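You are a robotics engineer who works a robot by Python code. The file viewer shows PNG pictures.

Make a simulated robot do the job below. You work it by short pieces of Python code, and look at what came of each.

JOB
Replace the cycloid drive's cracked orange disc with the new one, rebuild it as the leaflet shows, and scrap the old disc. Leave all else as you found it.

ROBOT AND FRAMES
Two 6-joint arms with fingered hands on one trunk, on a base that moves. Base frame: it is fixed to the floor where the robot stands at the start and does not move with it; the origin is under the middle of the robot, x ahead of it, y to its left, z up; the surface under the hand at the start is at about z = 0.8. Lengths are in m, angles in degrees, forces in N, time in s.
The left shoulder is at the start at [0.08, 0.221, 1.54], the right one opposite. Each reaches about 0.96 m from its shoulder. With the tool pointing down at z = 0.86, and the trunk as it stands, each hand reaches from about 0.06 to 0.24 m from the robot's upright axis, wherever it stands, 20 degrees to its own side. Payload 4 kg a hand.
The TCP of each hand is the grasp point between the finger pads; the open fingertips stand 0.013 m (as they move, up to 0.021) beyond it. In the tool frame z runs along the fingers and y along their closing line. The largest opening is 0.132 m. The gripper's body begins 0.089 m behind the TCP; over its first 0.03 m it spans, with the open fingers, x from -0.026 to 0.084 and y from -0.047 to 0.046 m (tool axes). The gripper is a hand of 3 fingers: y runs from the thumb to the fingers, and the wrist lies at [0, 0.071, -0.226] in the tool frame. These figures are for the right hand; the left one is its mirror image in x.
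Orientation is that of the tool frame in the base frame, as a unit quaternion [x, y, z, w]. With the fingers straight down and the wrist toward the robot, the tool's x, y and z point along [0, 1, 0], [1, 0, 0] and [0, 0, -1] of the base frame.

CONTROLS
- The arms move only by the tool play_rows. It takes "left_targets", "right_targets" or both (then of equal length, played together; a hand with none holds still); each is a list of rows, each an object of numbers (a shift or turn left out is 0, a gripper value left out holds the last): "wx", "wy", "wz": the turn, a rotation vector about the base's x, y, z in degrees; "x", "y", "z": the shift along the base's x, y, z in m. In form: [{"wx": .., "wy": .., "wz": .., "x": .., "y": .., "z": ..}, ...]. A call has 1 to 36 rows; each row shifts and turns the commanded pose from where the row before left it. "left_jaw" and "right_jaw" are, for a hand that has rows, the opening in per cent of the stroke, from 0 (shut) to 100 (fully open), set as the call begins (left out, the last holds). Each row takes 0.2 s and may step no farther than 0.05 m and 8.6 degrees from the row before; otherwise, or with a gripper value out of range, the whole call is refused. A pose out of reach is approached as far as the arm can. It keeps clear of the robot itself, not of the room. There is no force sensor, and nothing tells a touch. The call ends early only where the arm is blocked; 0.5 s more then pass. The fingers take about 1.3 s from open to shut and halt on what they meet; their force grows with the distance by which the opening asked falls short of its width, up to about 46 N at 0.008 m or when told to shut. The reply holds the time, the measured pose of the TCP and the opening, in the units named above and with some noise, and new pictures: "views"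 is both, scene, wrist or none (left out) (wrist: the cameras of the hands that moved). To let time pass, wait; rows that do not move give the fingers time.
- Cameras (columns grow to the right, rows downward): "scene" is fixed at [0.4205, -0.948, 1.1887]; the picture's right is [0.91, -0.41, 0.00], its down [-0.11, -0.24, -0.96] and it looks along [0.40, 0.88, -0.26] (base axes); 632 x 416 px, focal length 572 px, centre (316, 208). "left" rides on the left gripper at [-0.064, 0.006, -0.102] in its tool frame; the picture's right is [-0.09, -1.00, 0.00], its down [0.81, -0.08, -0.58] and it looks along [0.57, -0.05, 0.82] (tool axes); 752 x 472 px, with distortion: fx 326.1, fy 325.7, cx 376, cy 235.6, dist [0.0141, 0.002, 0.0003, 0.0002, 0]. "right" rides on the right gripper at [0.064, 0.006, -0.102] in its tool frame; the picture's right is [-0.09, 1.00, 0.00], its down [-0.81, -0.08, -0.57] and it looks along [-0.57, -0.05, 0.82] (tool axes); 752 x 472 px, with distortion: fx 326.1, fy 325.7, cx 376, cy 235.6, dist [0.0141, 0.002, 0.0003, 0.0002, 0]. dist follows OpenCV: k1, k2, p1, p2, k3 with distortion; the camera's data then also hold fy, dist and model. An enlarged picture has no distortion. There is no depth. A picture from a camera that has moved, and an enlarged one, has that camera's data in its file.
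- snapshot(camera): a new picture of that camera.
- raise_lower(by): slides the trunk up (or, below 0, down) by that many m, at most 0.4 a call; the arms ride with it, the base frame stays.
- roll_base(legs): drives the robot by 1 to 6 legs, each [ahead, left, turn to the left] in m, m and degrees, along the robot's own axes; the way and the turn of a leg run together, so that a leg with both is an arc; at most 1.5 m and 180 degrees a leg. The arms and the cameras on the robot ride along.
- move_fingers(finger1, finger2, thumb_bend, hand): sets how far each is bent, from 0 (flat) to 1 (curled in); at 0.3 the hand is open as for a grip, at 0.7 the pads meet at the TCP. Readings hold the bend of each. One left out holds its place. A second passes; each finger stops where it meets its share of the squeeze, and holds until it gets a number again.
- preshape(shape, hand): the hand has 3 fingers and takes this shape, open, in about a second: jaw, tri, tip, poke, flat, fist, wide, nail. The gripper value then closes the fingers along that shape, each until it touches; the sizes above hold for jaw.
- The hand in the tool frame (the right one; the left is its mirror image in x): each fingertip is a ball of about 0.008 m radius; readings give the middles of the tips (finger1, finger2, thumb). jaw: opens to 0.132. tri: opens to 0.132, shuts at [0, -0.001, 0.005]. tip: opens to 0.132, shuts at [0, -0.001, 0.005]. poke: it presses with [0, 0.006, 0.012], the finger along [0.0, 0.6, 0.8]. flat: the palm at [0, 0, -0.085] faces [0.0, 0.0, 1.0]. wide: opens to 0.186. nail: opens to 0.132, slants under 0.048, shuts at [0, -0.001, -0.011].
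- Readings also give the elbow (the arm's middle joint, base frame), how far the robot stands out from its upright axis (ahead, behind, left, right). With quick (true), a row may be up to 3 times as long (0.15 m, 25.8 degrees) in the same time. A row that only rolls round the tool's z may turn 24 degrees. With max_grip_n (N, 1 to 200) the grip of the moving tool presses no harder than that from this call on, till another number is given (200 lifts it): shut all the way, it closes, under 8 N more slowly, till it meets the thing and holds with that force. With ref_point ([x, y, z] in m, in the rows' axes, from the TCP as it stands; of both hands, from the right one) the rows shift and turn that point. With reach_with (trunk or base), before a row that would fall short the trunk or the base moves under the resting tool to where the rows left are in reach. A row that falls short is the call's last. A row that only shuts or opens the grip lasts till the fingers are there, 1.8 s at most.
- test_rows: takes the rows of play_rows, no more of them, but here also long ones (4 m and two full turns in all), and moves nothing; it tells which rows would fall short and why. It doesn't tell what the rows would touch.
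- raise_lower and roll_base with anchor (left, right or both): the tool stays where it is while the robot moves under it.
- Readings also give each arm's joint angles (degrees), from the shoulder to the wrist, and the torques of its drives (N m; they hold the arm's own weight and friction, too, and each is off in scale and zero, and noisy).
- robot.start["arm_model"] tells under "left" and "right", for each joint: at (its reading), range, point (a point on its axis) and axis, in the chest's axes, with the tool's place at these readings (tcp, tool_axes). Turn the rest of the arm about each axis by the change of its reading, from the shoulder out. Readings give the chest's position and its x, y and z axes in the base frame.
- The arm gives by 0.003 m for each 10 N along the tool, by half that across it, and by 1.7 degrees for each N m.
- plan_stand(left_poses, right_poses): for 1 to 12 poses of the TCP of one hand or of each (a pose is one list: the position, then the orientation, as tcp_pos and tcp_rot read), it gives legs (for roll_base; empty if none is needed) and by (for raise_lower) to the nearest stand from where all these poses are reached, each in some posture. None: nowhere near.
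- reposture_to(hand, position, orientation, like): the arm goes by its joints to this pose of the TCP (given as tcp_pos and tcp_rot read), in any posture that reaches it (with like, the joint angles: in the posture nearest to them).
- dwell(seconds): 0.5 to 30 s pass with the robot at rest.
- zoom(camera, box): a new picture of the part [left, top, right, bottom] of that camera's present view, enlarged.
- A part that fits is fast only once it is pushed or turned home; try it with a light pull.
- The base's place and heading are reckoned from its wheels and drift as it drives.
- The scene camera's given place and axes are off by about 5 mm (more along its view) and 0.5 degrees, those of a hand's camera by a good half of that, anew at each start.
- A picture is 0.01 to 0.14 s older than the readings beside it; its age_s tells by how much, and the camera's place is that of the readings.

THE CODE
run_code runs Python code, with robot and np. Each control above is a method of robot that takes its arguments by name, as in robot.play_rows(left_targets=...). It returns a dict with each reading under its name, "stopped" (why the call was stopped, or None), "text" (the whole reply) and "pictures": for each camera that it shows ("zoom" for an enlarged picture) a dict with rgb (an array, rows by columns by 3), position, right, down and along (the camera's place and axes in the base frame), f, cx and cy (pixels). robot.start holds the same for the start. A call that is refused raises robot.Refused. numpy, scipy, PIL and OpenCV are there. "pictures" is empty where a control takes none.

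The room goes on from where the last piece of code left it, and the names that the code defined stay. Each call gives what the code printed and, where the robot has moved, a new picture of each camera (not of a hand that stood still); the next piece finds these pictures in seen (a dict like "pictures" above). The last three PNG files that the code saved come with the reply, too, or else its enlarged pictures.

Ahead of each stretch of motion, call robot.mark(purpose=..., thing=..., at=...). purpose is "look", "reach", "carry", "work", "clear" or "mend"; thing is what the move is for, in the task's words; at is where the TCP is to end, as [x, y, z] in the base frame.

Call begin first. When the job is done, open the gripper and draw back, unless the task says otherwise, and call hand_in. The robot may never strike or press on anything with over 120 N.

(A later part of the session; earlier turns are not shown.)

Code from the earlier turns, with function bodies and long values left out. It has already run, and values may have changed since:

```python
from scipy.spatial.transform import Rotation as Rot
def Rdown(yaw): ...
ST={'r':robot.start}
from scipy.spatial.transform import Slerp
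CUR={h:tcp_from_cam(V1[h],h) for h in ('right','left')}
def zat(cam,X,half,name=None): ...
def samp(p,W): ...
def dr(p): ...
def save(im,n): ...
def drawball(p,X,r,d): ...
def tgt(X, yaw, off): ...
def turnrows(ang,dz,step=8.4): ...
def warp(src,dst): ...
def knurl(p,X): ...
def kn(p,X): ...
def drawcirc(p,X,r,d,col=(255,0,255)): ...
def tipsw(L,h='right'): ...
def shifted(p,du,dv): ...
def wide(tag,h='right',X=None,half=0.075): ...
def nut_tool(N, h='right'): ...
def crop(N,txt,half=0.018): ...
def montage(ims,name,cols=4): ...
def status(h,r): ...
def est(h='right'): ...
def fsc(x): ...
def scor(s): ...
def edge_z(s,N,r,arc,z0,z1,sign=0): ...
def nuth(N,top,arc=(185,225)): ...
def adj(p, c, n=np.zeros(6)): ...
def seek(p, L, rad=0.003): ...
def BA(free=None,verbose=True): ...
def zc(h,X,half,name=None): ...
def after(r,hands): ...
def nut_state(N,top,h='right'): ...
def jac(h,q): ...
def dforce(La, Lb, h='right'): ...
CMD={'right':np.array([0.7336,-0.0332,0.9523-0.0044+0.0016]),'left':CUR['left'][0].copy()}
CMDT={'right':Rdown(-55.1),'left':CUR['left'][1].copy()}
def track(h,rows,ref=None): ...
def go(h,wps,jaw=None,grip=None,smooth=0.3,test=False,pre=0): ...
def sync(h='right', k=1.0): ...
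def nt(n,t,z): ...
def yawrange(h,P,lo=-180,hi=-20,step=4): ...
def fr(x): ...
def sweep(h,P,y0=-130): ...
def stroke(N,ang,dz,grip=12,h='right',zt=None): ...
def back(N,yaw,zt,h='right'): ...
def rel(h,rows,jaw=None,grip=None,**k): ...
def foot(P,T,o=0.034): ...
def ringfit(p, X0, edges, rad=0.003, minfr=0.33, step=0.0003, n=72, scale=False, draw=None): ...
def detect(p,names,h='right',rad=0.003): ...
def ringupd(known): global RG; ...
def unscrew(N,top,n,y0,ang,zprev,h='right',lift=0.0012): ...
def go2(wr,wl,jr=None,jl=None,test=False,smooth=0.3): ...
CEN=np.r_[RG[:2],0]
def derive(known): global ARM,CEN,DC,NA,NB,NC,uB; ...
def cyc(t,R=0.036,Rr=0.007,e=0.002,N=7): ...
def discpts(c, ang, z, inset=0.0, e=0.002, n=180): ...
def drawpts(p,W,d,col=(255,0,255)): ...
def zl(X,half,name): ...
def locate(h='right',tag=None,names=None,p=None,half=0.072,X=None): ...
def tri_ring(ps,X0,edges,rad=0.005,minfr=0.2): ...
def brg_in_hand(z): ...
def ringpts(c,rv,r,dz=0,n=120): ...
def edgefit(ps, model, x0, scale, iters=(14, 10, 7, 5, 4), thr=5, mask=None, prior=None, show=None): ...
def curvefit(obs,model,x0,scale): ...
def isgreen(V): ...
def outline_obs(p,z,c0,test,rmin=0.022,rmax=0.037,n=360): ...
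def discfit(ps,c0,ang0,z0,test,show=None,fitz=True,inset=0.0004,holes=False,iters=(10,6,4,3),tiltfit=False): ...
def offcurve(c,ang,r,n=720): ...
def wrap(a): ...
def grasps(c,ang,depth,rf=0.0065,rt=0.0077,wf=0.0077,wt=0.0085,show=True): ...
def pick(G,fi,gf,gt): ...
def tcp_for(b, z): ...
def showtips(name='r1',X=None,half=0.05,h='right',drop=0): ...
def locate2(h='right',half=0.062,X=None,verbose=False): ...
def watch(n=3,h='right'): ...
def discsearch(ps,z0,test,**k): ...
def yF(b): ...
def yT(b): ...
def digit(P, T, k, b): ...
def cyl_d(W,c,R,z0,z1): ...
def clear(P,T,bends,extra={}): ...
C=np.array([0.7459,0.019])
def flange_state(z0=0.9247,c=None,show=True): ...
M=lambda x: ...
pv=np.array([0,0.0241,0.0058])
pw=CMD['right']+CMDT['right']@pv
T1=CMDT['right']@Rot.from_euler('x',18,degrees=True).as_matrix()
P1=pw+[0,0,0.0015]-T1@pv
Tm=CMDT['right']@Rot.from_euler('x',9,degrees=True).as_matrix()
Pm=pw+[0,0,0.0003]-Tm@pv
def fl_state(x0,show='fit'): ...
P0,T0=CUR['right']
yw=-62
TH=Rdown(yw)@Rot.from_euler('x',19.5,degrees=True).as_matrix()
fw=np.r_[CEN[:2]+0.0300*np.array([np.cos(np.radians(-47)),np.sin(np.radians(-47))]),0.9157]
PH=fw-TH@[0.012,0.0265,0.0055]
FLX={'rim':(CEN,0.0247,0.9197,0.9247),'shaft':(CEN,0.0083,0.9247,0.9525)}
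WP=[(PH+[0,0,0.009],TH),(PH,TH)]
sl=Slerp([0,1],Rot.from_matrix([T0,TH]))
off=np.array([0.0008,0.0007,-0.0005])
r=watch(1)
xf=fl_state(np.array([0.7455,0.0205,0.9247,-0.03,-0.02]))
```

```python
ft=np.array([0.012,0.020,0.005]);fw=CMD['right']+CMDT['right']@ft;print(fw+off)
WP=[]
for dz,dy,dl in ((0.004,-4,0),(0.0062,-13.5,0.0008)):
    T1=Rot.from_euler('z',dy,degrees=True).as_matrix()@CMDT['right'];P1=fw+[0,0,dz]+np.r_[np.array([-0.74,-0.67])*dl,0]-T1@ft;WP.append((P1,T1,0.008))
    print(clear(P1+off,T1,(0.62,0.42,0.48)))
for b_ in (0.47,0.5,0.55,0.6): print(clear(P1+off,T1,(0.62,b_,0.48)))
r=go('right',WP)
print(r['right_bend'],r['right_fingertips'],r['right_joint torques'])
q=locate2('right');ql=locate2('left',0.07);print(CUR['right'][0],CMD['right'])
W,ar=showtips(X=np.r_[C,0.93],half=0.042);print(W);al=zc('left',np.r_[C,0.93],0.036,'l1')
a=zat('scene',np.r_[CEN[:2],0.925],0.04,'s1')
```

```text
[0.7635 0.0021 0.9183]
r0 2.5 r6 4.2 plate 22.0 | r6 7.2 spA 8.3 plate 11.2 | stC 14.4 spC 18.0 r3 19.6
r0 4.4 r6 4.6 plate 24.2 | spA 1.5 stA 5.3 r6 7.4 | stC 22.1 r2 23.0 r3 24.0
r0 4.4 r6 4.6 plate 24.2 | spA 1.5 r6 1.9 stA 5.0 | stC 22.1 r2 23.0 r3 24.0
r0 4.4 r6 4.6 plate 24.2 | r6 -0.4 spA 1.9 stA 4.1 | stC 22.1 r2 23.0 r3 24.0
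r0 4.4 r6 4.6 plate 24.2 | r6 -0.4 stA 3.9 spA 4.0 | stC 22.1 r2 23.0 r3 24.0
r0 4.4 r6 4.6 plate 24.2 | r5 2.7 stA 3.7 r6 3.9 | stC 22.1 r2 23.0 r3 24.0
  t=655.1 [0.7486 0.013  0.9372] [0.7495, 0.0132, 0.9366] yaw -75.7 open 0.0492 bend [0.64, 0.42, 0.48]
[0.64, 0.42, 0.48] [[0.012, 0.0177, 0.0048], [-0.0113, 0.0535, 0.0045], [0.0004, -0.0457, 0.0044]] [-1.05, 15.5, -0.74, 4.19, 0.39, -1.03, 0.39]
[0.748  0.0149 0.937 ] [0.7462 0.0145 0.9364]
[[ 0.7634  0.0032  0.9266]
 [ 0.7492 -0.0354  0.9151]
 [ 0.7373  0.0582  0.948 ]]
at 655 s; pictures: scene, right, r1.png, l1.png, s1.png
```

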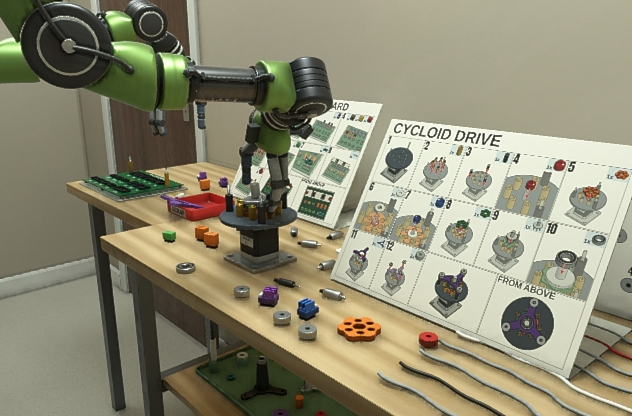

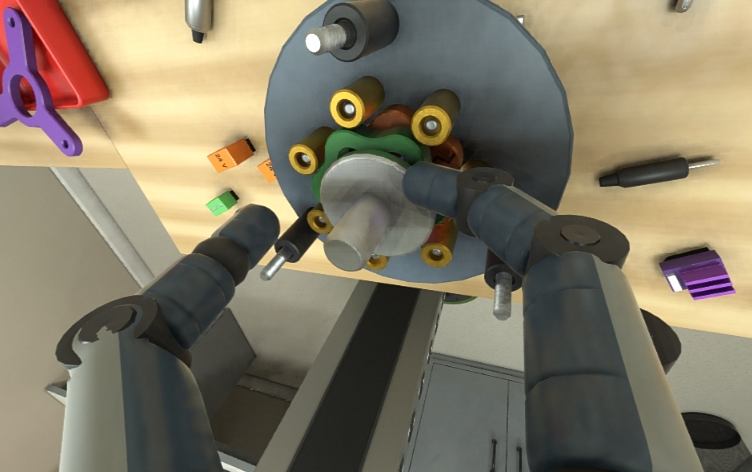

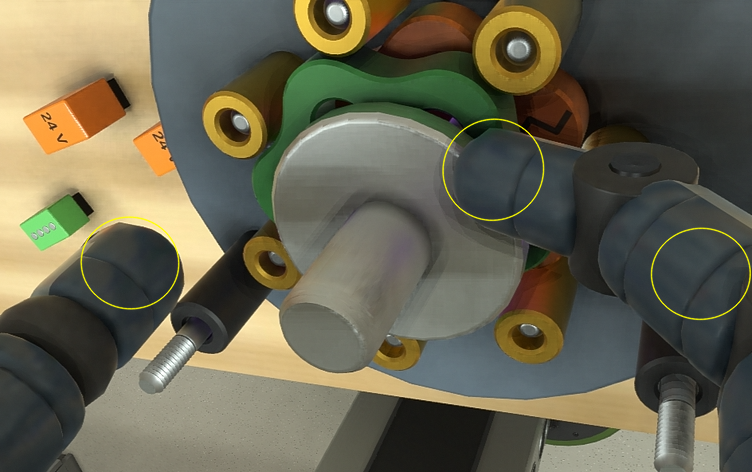

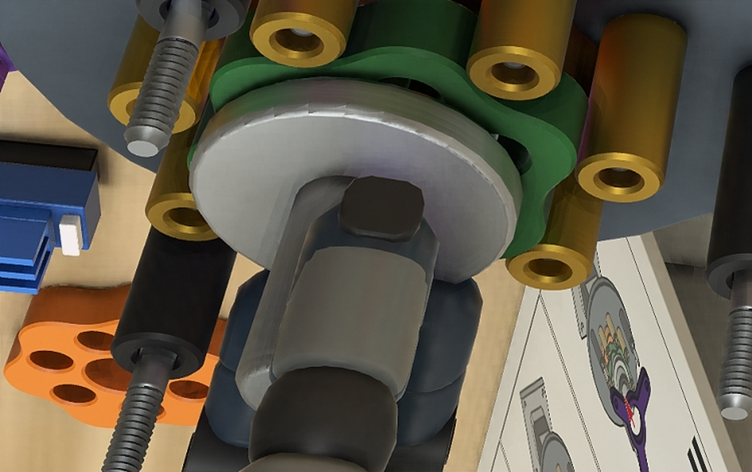

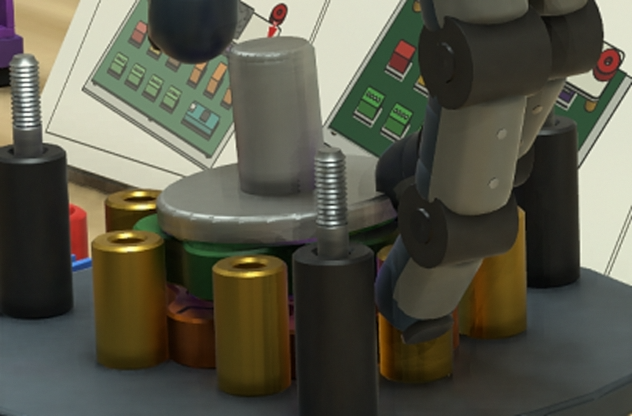

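```python
yw=-74.3;TH=Rdown(yw)@Rot.from_euler('x',20.5,degrees=True).as_matrix();ey=Rdown(yw)[:2,1]
Cp=CEN[:2]+0.0012*ey
mid=np.r_[Cp+0.0262*ey,0.9149];PH=mid-TH@[0,0.027,0.005];print(PH,'thumb',PH+TH@[0,-0.018,0.004],(PH+TH@[0,-0.018,0.004])[:2]@ey-Cp@ey)
FLX={'rim':(CEN,0.0247,0.9197,0.9247),'shaft':(CEN,0.0083,0.9247,0.9525)}
for dz in (0.012,0.009,0.006,0.003,0): print(dz,clear(PH+[0,0,dz],TH,(0.565,0.565,0.59),FLX))
print(clear(PH,TH,(0.58,0.58,0.645),FLX))
print('now',CUR['right'][0],CMD['right'])
for bb in ((0.6,0.47,0.5),(0.58,0.52,0.5),(0.565,0.565,0.59)): print(clear(*CUR['right'],bb,FLX))
```

```text
[0.7469 0.015  0.929 ] thumb [0.7419 0.0326 0.9316] -0.015600041134918419
0.012 rim 1.1 r6 2.5 r0 6.8 | rim 1.1 r6 3.2 stA 4.8 | shaft 5.3 rim 15.1 r2 23.1
0.009 r6 0.2 rim 0.8 r0 5.4 | rim 0.8 r6 1.1 r5 4.3 | shaft 5.0 rim 12.1 r2 20.4
0.006 r6 -1.4 rim 0.8 r0 4.5 | r6 -0.3 rim 0.8 r5 3.3 | shaft 4.6 rim 9.1 r2 17.6
0.003 r6 -2.5 rim 1.0 r0 4.3 | r6 -1.3 rim 1.0 spA 2.4 | shaft 4.2 rim 6.1 r2 14.9
0 r6 -2.9 rim 2.1 r0 4.3 | r6 -1.7 spA 1.6 rim 2.1 | rim 3.1 shaft 3.8 r2 12.4
r6 -2.5 rim -0.2 r0 3.3 | r6 -1.4 rim -0.2 spA 2.1 | shaft -2.4 rim -0.1 r2 13.7
now [0.748  0.0149 0.937 ] [0.7462 0.0145 0.9364]
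rim -3.1 r6 3.3 r0 4.2 | r6 1.6 spA 2.3 stA 6.0 | shaft 16.5 rim 18.4 r2 22.2
rim -0.3 r6 1.2 r0 4.6 | r6 -1.4 spA 3.6 stA 4.7 | shaft 16.5 rim 18.4 r2 22.2
r6 -0.2 rim 1.9 r0 5.3 | r6 0.4 rim 1.1 r5 4.6 | shaft 4.7 rim 10.5 r2 18.4
at 655 s; pictures: none, as the robot has not moved
```

```python
yw=-73.5;TH=Rdown(yw)@Rot.from_euler('x',20.5,degrees=True).as_matrix();ey=Rdown(yw)[:2,1]
Cp=CEN[:2]+0.0012*ey;mid=np.r_[Cp+0.0262*ey,0.9149];PH=mid-TH@[0,0.027,0.005]
robot.mark(purpose='reach',thing='output flange',at=PH.tolist())
r=rel('right',[{'z':0.0015}]*2)
r=after(robot.move_fingers(finger1=0.575,hand='right'),['right'])
r=after(robot.move_fingers(finger2=0.585,thumb_bend=0.58,hand='right'),['right'])
print(r['right_bend'],r['right_fingertips'],r['right_joint torques'])
q=locate2('right');P0,T0=CUR['right'];off=P0-CMD['right'];print(P0,off)
r=go('right',[(PH-off+[0,0,0.010],TH,0.015),(PH-off,TH,0.012)])
print(r['right_bend'],r['right_fingertips'],r['right_joint torques'])
xf=fl_state(np.array([0.7455,0.019,0.9247,0,0]));print(PH)
```

```text
t=656.4 [0.7479 0.0139 0.9388] [0.7485, 0.0139, 0.9392] yaw -75.5 open 0.0485 bend [0.65, 0.42, 0.48]
  t=657.5 [0.7479 0.0142 0.9389] [0.7485, 0.0141, 0.9393] yaw -75.5 open 0.0613 bend [0.57, 0.42, 0.48]
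  t=658.3 [0.748  0.0141 0.939 ] [0.7487, 0.014, 0.9394] yaw -75.6 open 0.0464 bend [0.57, 0.57, 0.58]
[0.57, 0.57, 0.58] [[0.0119, 0.0299, 0.0047], [-0.0119, 0.0296, 0.0059], [-0.0005, -0.0313, 0.0051]] [0.22, 19.57, -0.51, 5.2, 0.46, -0.52, 0.02]
[0.7475 0.0152 0.9385] [ 0.0013  0.0008 -0.001 ]
  t=660.1 [0.7471 0.0141 0.9306] [0.7474, 0.0144, 0.9305] yaw -73.6 open 0.0493 bend [0.55, 0.57, 0.58]
[0.55, 0.57, 0.58] [[0.0123, 0.0335, 0.0065], [-0.0119, 0.0296, 0.0059], [-0.0005, -0.0313, 0.0051]] [0.77, 17.95, -0.32, 4.21, 0.26, -0.47, 0.07]
flange (array([ 0.7477,  0.0192,  0.9254, -0.0057, -0.0238]), 177, 276) tilt 1.4 centre in tool [ 0.0021 -0.0019  0.005 ] axis [-0.0288 -0.3614 -0.932 ] TCP [0.7467 0.0153 0.9294]
   f1 [ 0.7667 -0.0091  0.9115] flange r,z 33.9 -14.5
   f2 [ 0.7426 -0.0128  0.9136] flange r,z 32.4 -11.8
   th [0.7374 0.0449 0.9356] flange r,z 27.6 10.6
[0.7469 0.015  0.929 ]
at 663 s; pictures: scene, right, fit.png, s1.png
```

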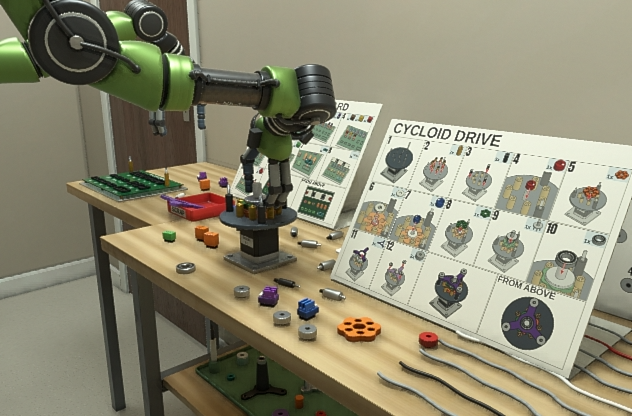

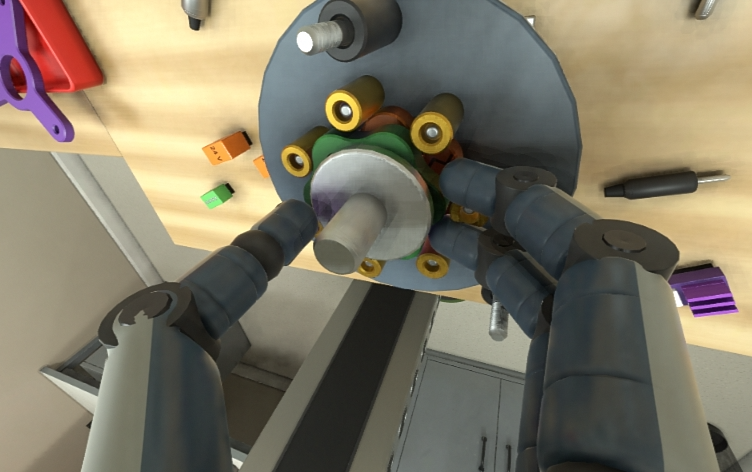

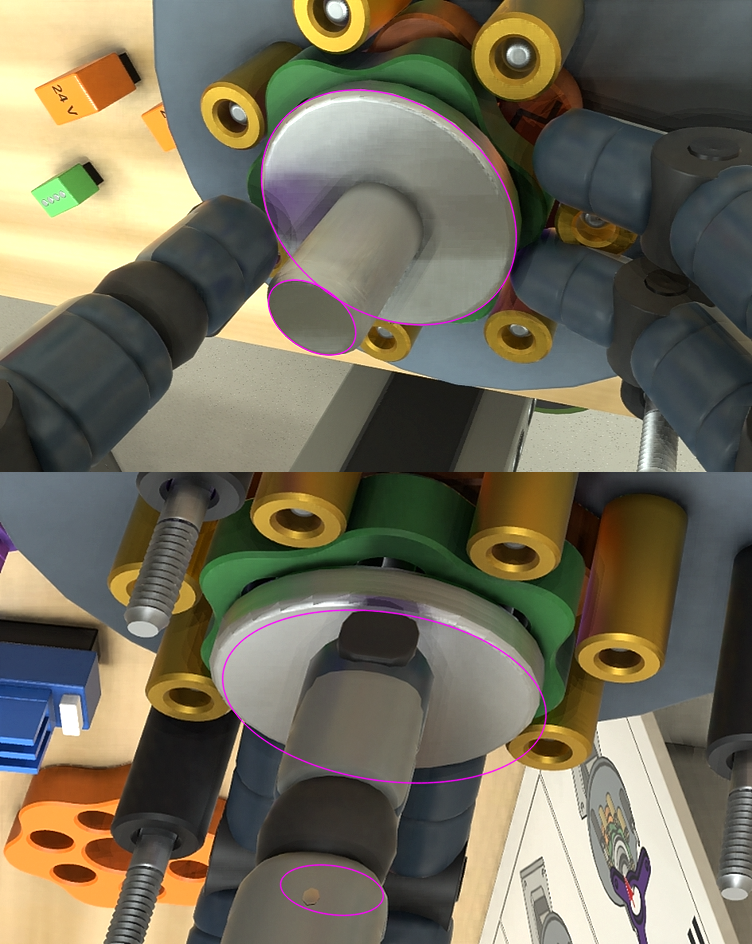

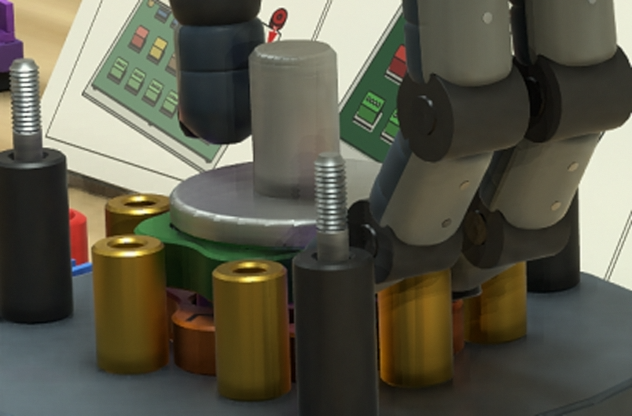

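```python
r=after(robot.move_fingers(finger1=0.615,finger2=0.605,thumb_bend=0.66,hand='right'),['right'])
print(r['right_bend'],r['right_fingertips'],r['right_joint torques'])
r=watch(1)
xf=fl_state(np.array([0.7462,0.0185,0.9247,0,0]))
```

```text
t=664.2 [0.7461 0.0162 0.9291] [0.7478, 0.0152, 0.93] yaw -73.4 open 0.0261 bend [0.6, 0.59, 0.66]
[0.6, 0.59, 0.66] [[0.0118, 0.0247, 0.005], [-0.0116, 0.0266, 0.0058], [-0.0001, -0.0141, 0.0028]] [3.81, 20.45, -0.56, 5.01, -0.54, -0.14, 0.11]
664.9 [0.7476, 0.0149, 0.9292] [0.6, 0.6, 0.65] [[0.0126, 0.0241, 0.0047], [-0.0115, 0.0253, 0.0043], [0.0004, -0.0155, 0.0033]] [3.12, 20.47, -0.73, 5.29, -0.22, -0.45, 0.09]
  t=664.9 [0.7471 0.0166 0.9288] [0.7476, 0.0149, 0.9292] yaw -73.5 open 0.0255 bend [0.6, 0.6, 0.65]
flange (array([ 0.7476,  0.019 ,  0.9252, -0.0678,  0.0008]), 181, 272) tilt 3.9 centre in tool [ 0.0017 -0.0003  0.0044] axis [ 0.0098 -0.4135 -0.9104] TCP [0.7466 0.0167 0.9292]
   f1 [0.7645 0.0003 0.9162] flange r,z 24.7 -10.3
   f2 [ 0.7418 -0.0078  0.9164] flange r,z 26.8 -10.6
   th [0.7425 0.0319 0.9316] flange r,z 13.4 7.3
at 665 s; pictures: scene, right, fit.png, s1.png
```

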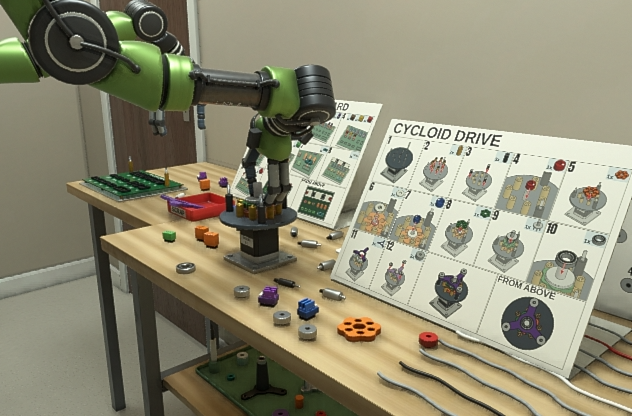

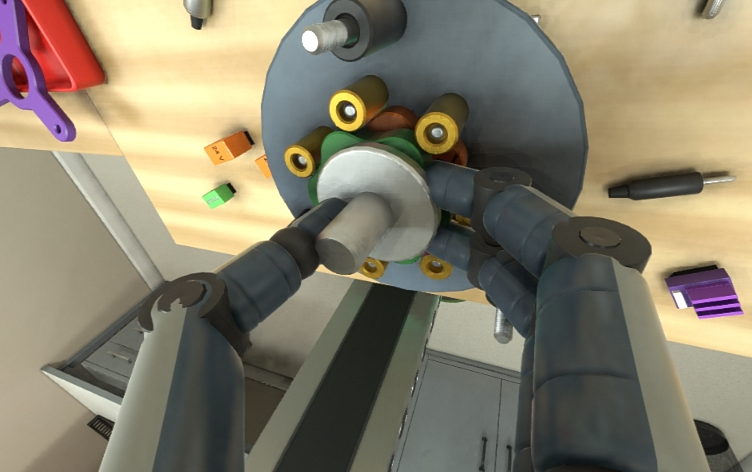

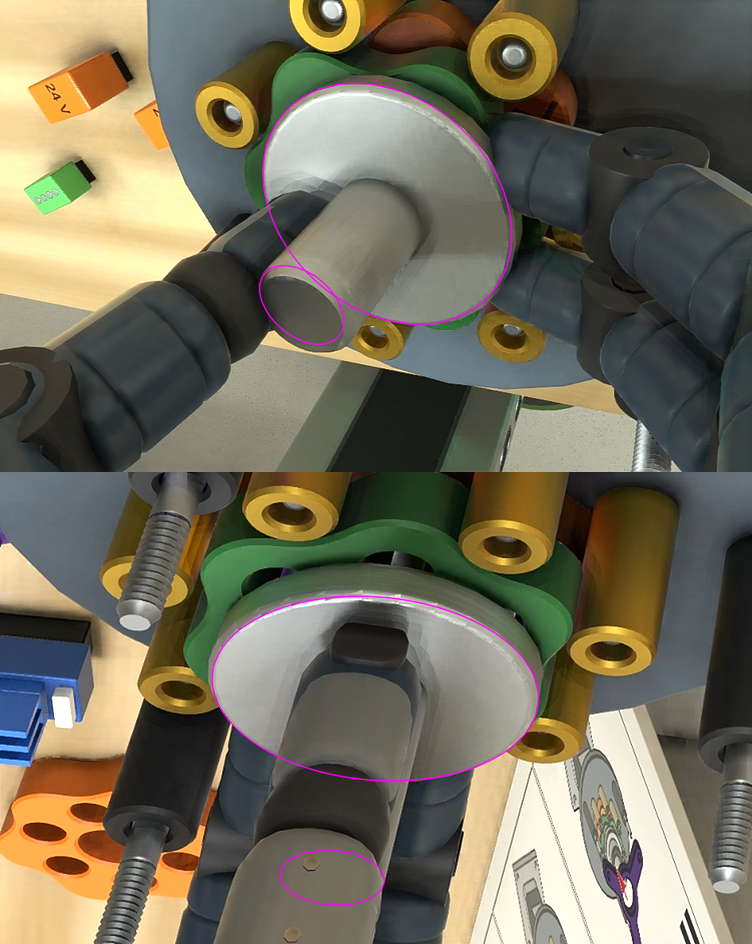

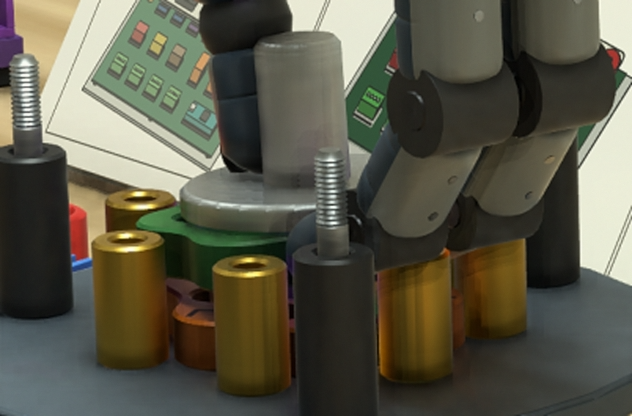

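```python
robot.mark(purpose='carry',thing='output flange',at=(PH+[0,0,0.06]).tolist())
r=go('right',[(CMD['right']+[0,0,0.008],None,0.008)])
print(r['right_bend'],r['right_fingertips'],r['right_joint torques'])
xf=fl_state(xf+[0,0,0.007,0,0])
```

```text
t=666.8 [0.7465 0.016  0.9366] [0.7455, 0.0151, 0.9363] yaw -73.7 open 0.0284 bend [0.59, 0.59, 0.66]
[0.59, 0.59, 0.66] [[0.011, 0.025, 0.0053], [-0.012, 0.0259, 0.0058], [-0.0001, -0.017, 0.0054]] [2.15, 24.13, -0.46, 6.39, 0.58, -0.36, -0.13]
flange (array([ 0.747 ,  0.0206,  0.9306, -0.0663,  0.0183]), 183, 298) tilt 3.9 centre in tool [ 0.0021 -0.0017  0.0065] axis [ 0.0254 -0.4102 -0.9116] TCP [0.7461 0.0163 0.936 ]
   f1 [ 0.7626 -0.0012  0.922 ] flange r,z 26.5 -9.7
   f2 [ 0.7407 -0.0084  0.9215] flange r,z 29.0 -11.1
   th [0.7409 0.0333 0.937 ] flange r,z 13.7 7.2
at 667 s; pictures: scene, right, fit.png, s1.png
```

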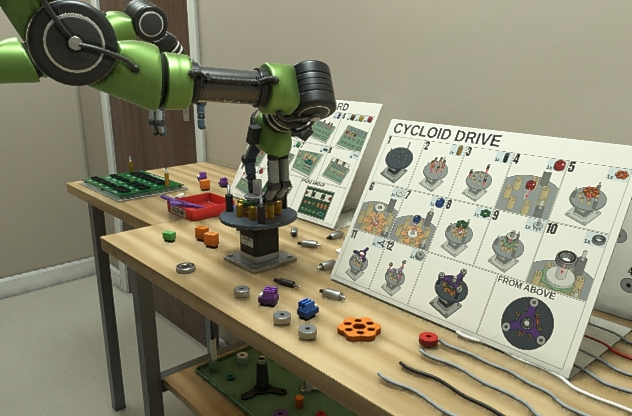

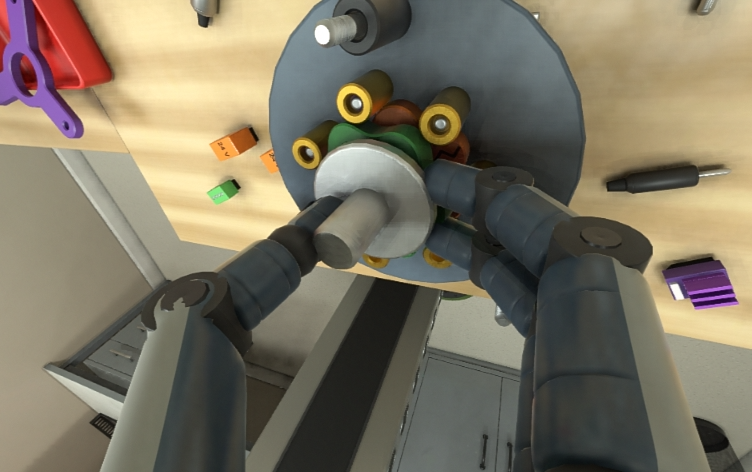

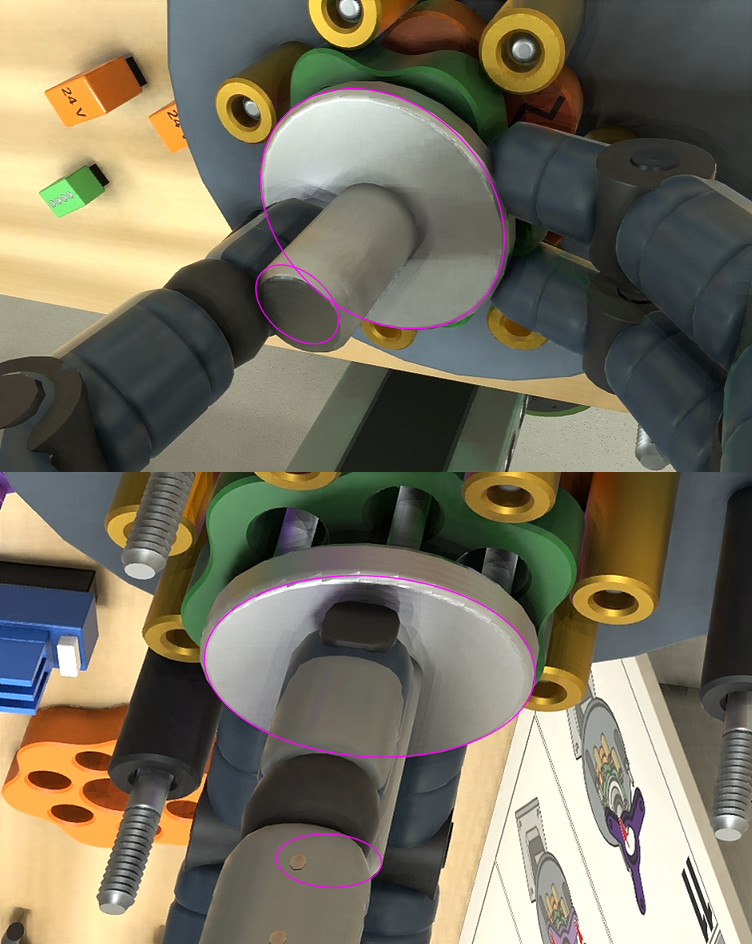

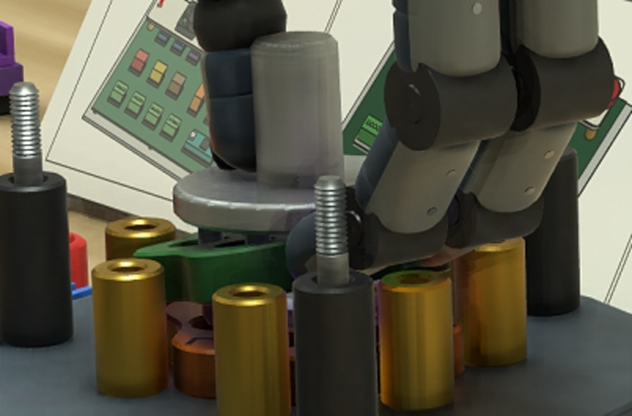

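```python
r=go('right',[(CMD['right']+np.r_[0.003*ey,0.004],None,0.006)])
print(r['right_bend'],r['right_fingertips'],r['right_joint torques'])
xf=fl_state(xf+np.r_[0.0025*ey,0.004,0,0])
```

```text
t=668.4 [0.7472 0.0143 0.9363] [0.7466, 0.0132, 0.938] yaw -73.6 open 0.0291 bend [0.6, 0.59, 0.64]
[0.6, 0.59, 0.64] [[0.0117, 0.0249, 0.0066], [-0.0116, 0.0259, 0.005], [0.0004, -0.0185, 0.0043]] [2.77, 25.33, -0.73, 7.64, 0.74, -0.62, 0.03]
flange (array([ 0.7485,  0.0195,  0.9345, -0.008 , -0.0119]), 158, 240) tilt 0.8 centre in tool [ 0.0035 -0.0027  0.0044] axis [-0.0184 -0.3662 -0.9303] TCP [0.7464 0.0145 0.9377]
   f1 [ 0.7635 -0.0022  0.9225] flange r,z 26.2 -12.3
   f2 [ 0.7416 -0.0103  0.9239] flange r,z 30.5 -10.7
   th [0.7414 0.0327 0.9402] flange r,z 14.9 5.9
at 669 s; pictures: scene, fit.png, s1.png
```

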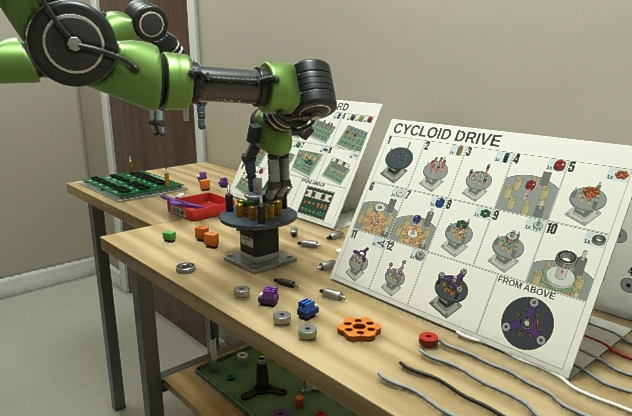

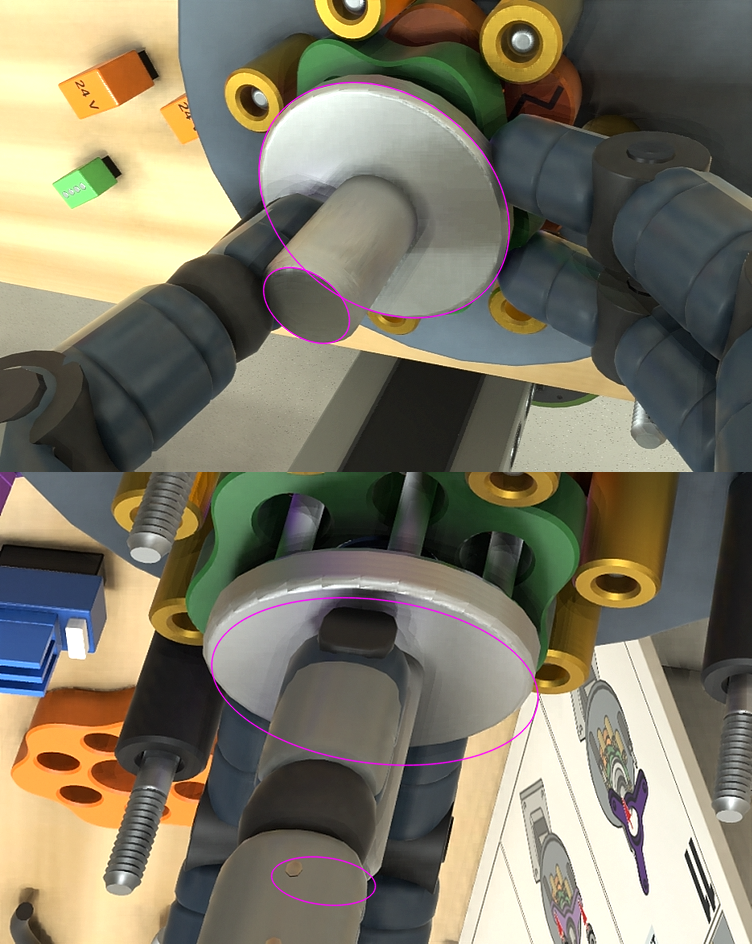

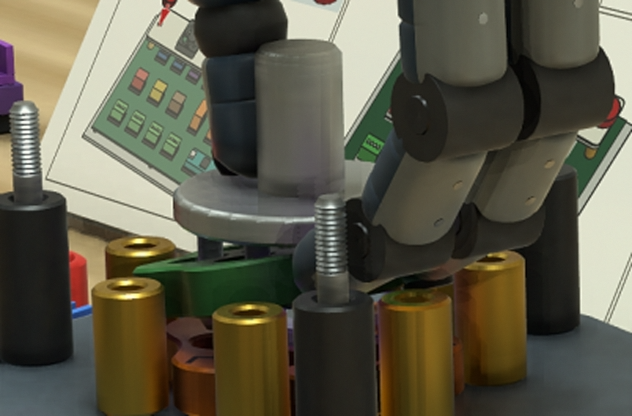

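```python
for i in range(3):
    r=rel('right',[{'z':0.001,'x':0.0003*ey[0],'y':0.0003*ey[1]}]*2)
    print(r['right_bend'],r['right_fingertips'],r['right_joint torques'])
    if r['right_joint torques'][3]>9.5 or r['right_joint torques'][3]<6.0: break
xf=fl_state(np.array([0.7478,0.018,0.9345+0.002*(i+1),0,0]))
```

```text
t=669.2 [0.7465 0.0134 0.9392] [0.7467, 0.0123, 0.9398] yaw -73.5 open 0.031 bend [0.58, 0.59, 0.66]
[0.58, 0.59, 0.66] [[0.0121, 0.0275, 0.0067], [-0.0115, 0.0255, 0.0057], [0.0, -0.0185, 0.0047]] [3.89, 26.13, -0.55, 7.64, 0.86, -0.93, 0.18]
  t=670.3 [0.7459 0.0093 0.9465] [0.7469, 0.0082, 0.9466] yaw -73.5 open 0.0169 bend [0.65, 0.62, 0.67]
[0.65, 0.62, 0.67] [[0.0122, 0.0166, 0.0039], [-0.012, 0.0222, 0.0043], [-0.0003, -0.0117, 0.0026]] [-0.7, 20.25, -0.37, 4.73, 0.4, -0.06, -0.13]
flange (array([ 0.7487,  0.0176,  0.9388,  0.1534, -0.0746]), 72, 151) tilt 9.8 centre in tool [ 0.0034 -0.0035  0.0091] axis [-0.1197 -0.2288 -0.9661] TCP [0.7473 0.0104 0.9461]
   f1 [0.763  0.0002 0.9365] flange r,z 22.6 -0.7
   f2 [ 0.7413 -0.0116  0.9343] flange r,z 30.4 0.6
   th [0.7437 0.0216 0.9477] flange r,z 7.0 8.6
at 671 s; pictures: scene, right, fit.png, s1.png
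```

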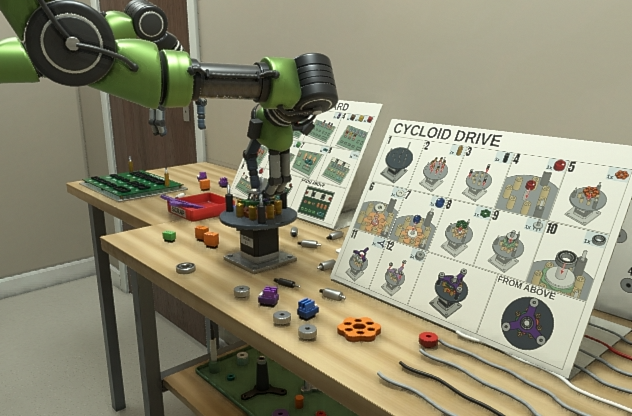

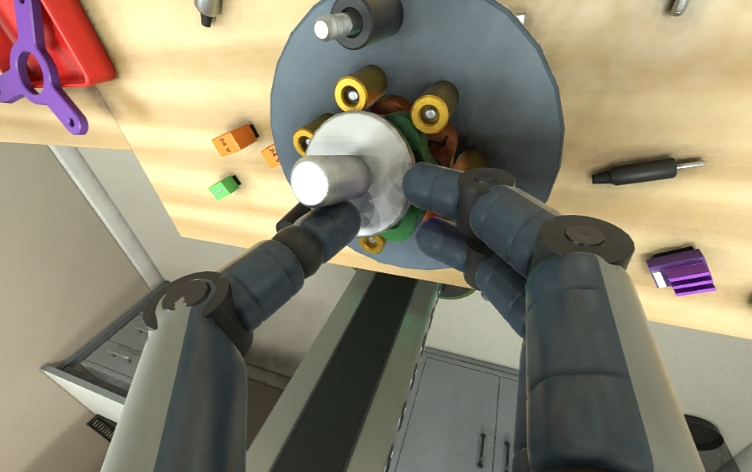

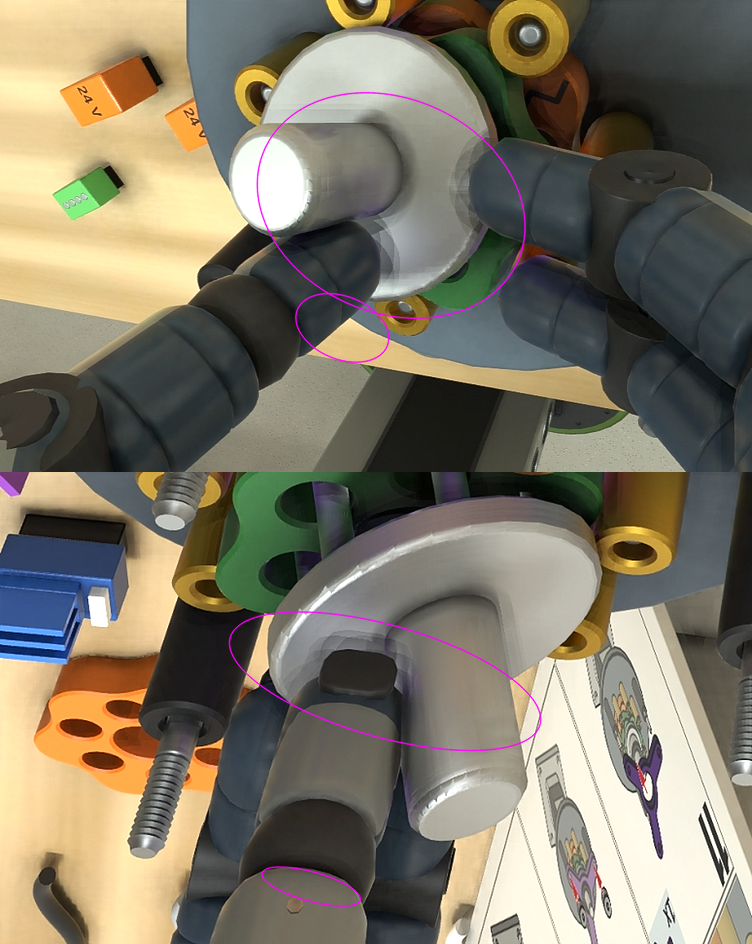

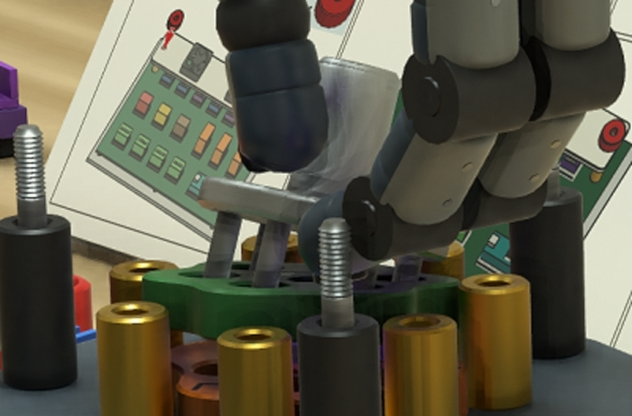

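```python
q=locate2('right');ql=locate2('left',0.07);print(ST['loc'],CUR['right'][0])
ar=zc('right',np.r_[C,0.93],0.05,'r1');al=zc('left',np.r_[C,0.928],0.045);save(np.rot90(al['rgb'],2).copy(),'l1')
a=zat('scene',np.r_[CEN[:2],0.925],0.042,'s1')
```

```text
('r1 r2 r3 r4 r5 sB sC', [0.7, 1.1, 1.2]) [0.7474 0.0104 0.9463]
at 671 s; pictures: r1.png, l1.png, s1.png
```

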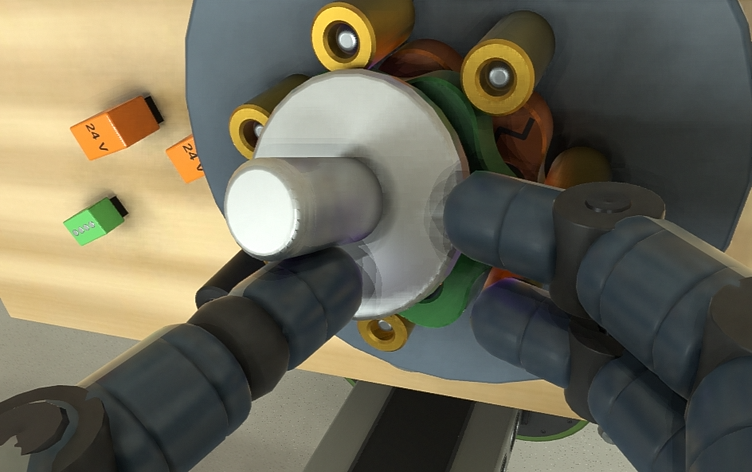

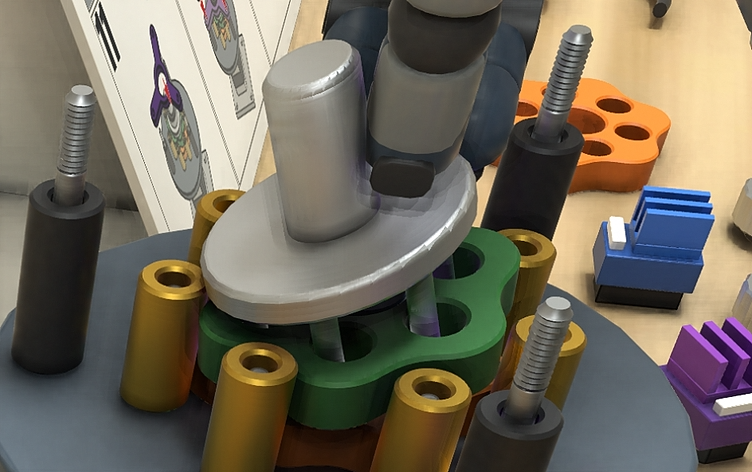

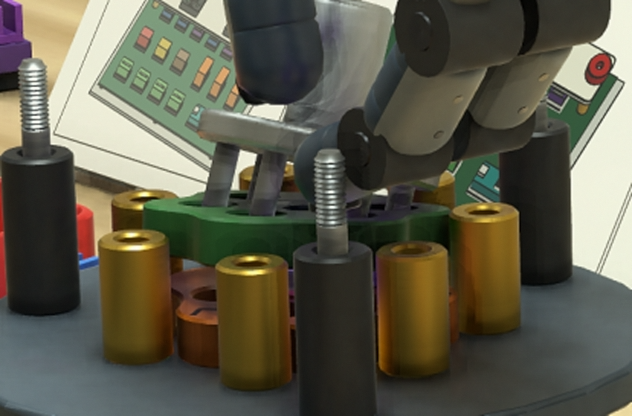

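```python
H_,W_=al['rgb'].shape[:2]
rot=lambda pts:[(W_-1-u,H_-1-v) for u,v in pts]
M=lambda x:[ringpts(x[:3],x[3:],0.0245,n=200),ringpts(x[:3],x[3:],0.0073,dz=0.0278,n=100),ringpts(x[:3],x[3:],0.0247,dz=-0.005,n=200)]
xf,res=curvefit([(al,rot([(202,262),(215,228),(245,197),(272,178),(230,292),(290,303),(350,290),(410,257),(455,215),(470,180)]),0),
  (al,rot([(265,80),(280,55),(315,41),(345,43),(350,62),(325,83),(285,91)]),1),
  (al,rot([(215,300),(260,322),(320,320),(400,290),(455,245)]),2),
  (ar,[(258,150),(280,100),(320,74),(360,69),(410,88),(445,130),(460,175),(445,265),(420,298),(380,313)],0),
  (ar,[(228,200),(238,175),(262,168),(288,185),(297,215),(285,248),(258,252),(236,232)],1)],M,[0.751,0.026,0.932,-0.33,0.2],[.001]*3+[.03]*2)
print(xf,res)
Rf=Rot.from_rotvec([xf[3],xf[4],0]).as_matrix();ax=Rf[:,2];P0,T0=CUR['right']
print('tilt',np.degrees(np.arccos(ax[2])),'toward',np.degrees(np.arctan2(ax[1],ax[0])),'centre in tool',T0.T@(xf[:3]-P0))
for L in (0.024,0.028,0.031): print(L,'tips centre-CEN',(xf[:3]-ax*L)[:2]-CEN[:2],'z',(xf[:3]-ax*L)[2],'lowest',(xf[:3]-ax*L)[2]-0.0205*np.hypot(*ax[:2]))
for nm,t in zip(('f1','f2','th'),ST['r']['right_fingertips']):
    w=P0+T0@t;a_=Rf.T@(w-xf[:3]);print('  ',nm,w,'flange r,z %.1f %.1f'%(np.hypot(*a_[:2])*1e3,a_[2]*1e3),np.degrees(np.arctan2(a_[1],a_[0])))
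ims=[]
for p in (ar,al):
    im=p['rgb'].copy()
    for C_ in M(xf): drawpts(p,C_,im)
    ims.append(im)
save(np.vstack(ims),'fit')
```

```text
[ 0.7531  0.0255  0.9325 -0.1938  0.3304] [-0.9 -6.  -7.1 -6.7  0.3  5.   4.6  0.1 -1.8 -1.1  1.4  3.9  2.4  0.8  1.4  1.8 -0.4 -2.9 -1.   0.  -1.  -2.4 -2.3  2.1  0.7  0.5  0.9 -0.1 -0.6
 -0.7  1.6 -2.1 -0.6 -0.6 -3.5 -2.8 -2.2  0.2 -0.9 -1.6]
tilt 21.94787748508077 toward 30.391880343255743 centre in tool [ 0.0098 -0.0072  0.0174]
0.024 tips centre-CEN [-0.0005  0.0022] z 0.9102159994881713 lowest 0.9025538585915911
0.028 tips centre-CEN [-0.0018  0.0015] z 0.9065059024720069 lowest 0.8988437615754267
0.031 tips centre-CEN [-0.0027  0.0009] z 0.9037233297098837 lowest 0.8960611888133034
   f1 [0.7631 0.0003 0.9368] flange r,z 27.4 2.4 -71.02077347556228
   f2 [ 0.7414 -0.0115  0.9345] flange r,z 37.9 -8.9 -106.22613562760478
   th [0.7438 0.0217 0.948 ] flange r,z 15.1 10.7 -155.04261936647404
at 671 s; pictures: fit.png
```

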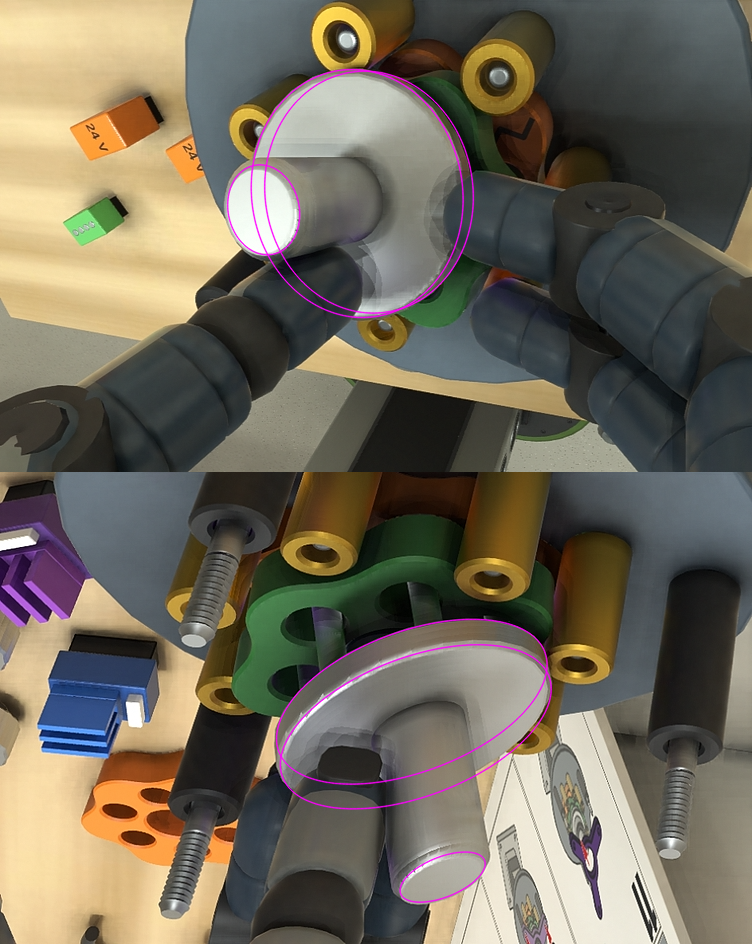

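```python
robot.mark(purpose='mend',thing='output flange (let it settle)',at=[0.745,0.02,0.965])
r=after(robot.move_fingers(finger1=0.55,finger2=0.55,thumb_bend=0.52,hand='right'),['right'])
print(r['right_bend'],r['right_fingertips'],r['right_joint torques'])
r=watch(1)
q=locate2('right');ql=locate2('left',0.07);print(ST['loc'],CUR['right'][0])
ar=zc('right',np.r_[C,0.925],0.045,'r1');al=zc('left',np.r_[C,0.925],0.04);save(np.rot90(al['rgb'],2).copy(),'l1')
a=zat('scene',np.r_[CEN[:2],0.92],0.042,'s1')
```

```text
t=671.5 [0.747  0.0102 0.9454] [0.7496, 0.0096, 0.9448] yaw -73.6 open 0.0573 bend [0.55, 0.55, 0.52]
[0.55, 0.55, 0.52] [[0.0122, 0.0335, 0.0057], [-0.0125, 0.0329, 0.0053], [-0.0005, -0.0387, 0.0044]] [0.2, 19.09, -0.42, 5.26, 0.42, -0.51, 0.0]
672.0 [0.7495, 0.0096, 0.9448] [0.55, 0.55, 0.52] [[0.0122, 0.0335, 0.0057], [-0.0125, 0.0329, 0.0053], [-0.0005, -0.0387, 0.0044]] [0.42, 20.05, -0.75, 5.05, 0.43, -0.5, 0.02]
  t=672.0 [0.747  0.0101 0.9454] [0.7495, 0.0096, 0.9448] yaw -73.6 open 0.0572 bend [0.55, 0.55, 0.52]
('r0 r1 r2 r3 r4 r5 sB sC', [1.0, 1.1, 1.3]) [0.7476 0.0114 0.9447]
at 672 s; pictures: scene, right, r1.png, l1.png, s1.png
```

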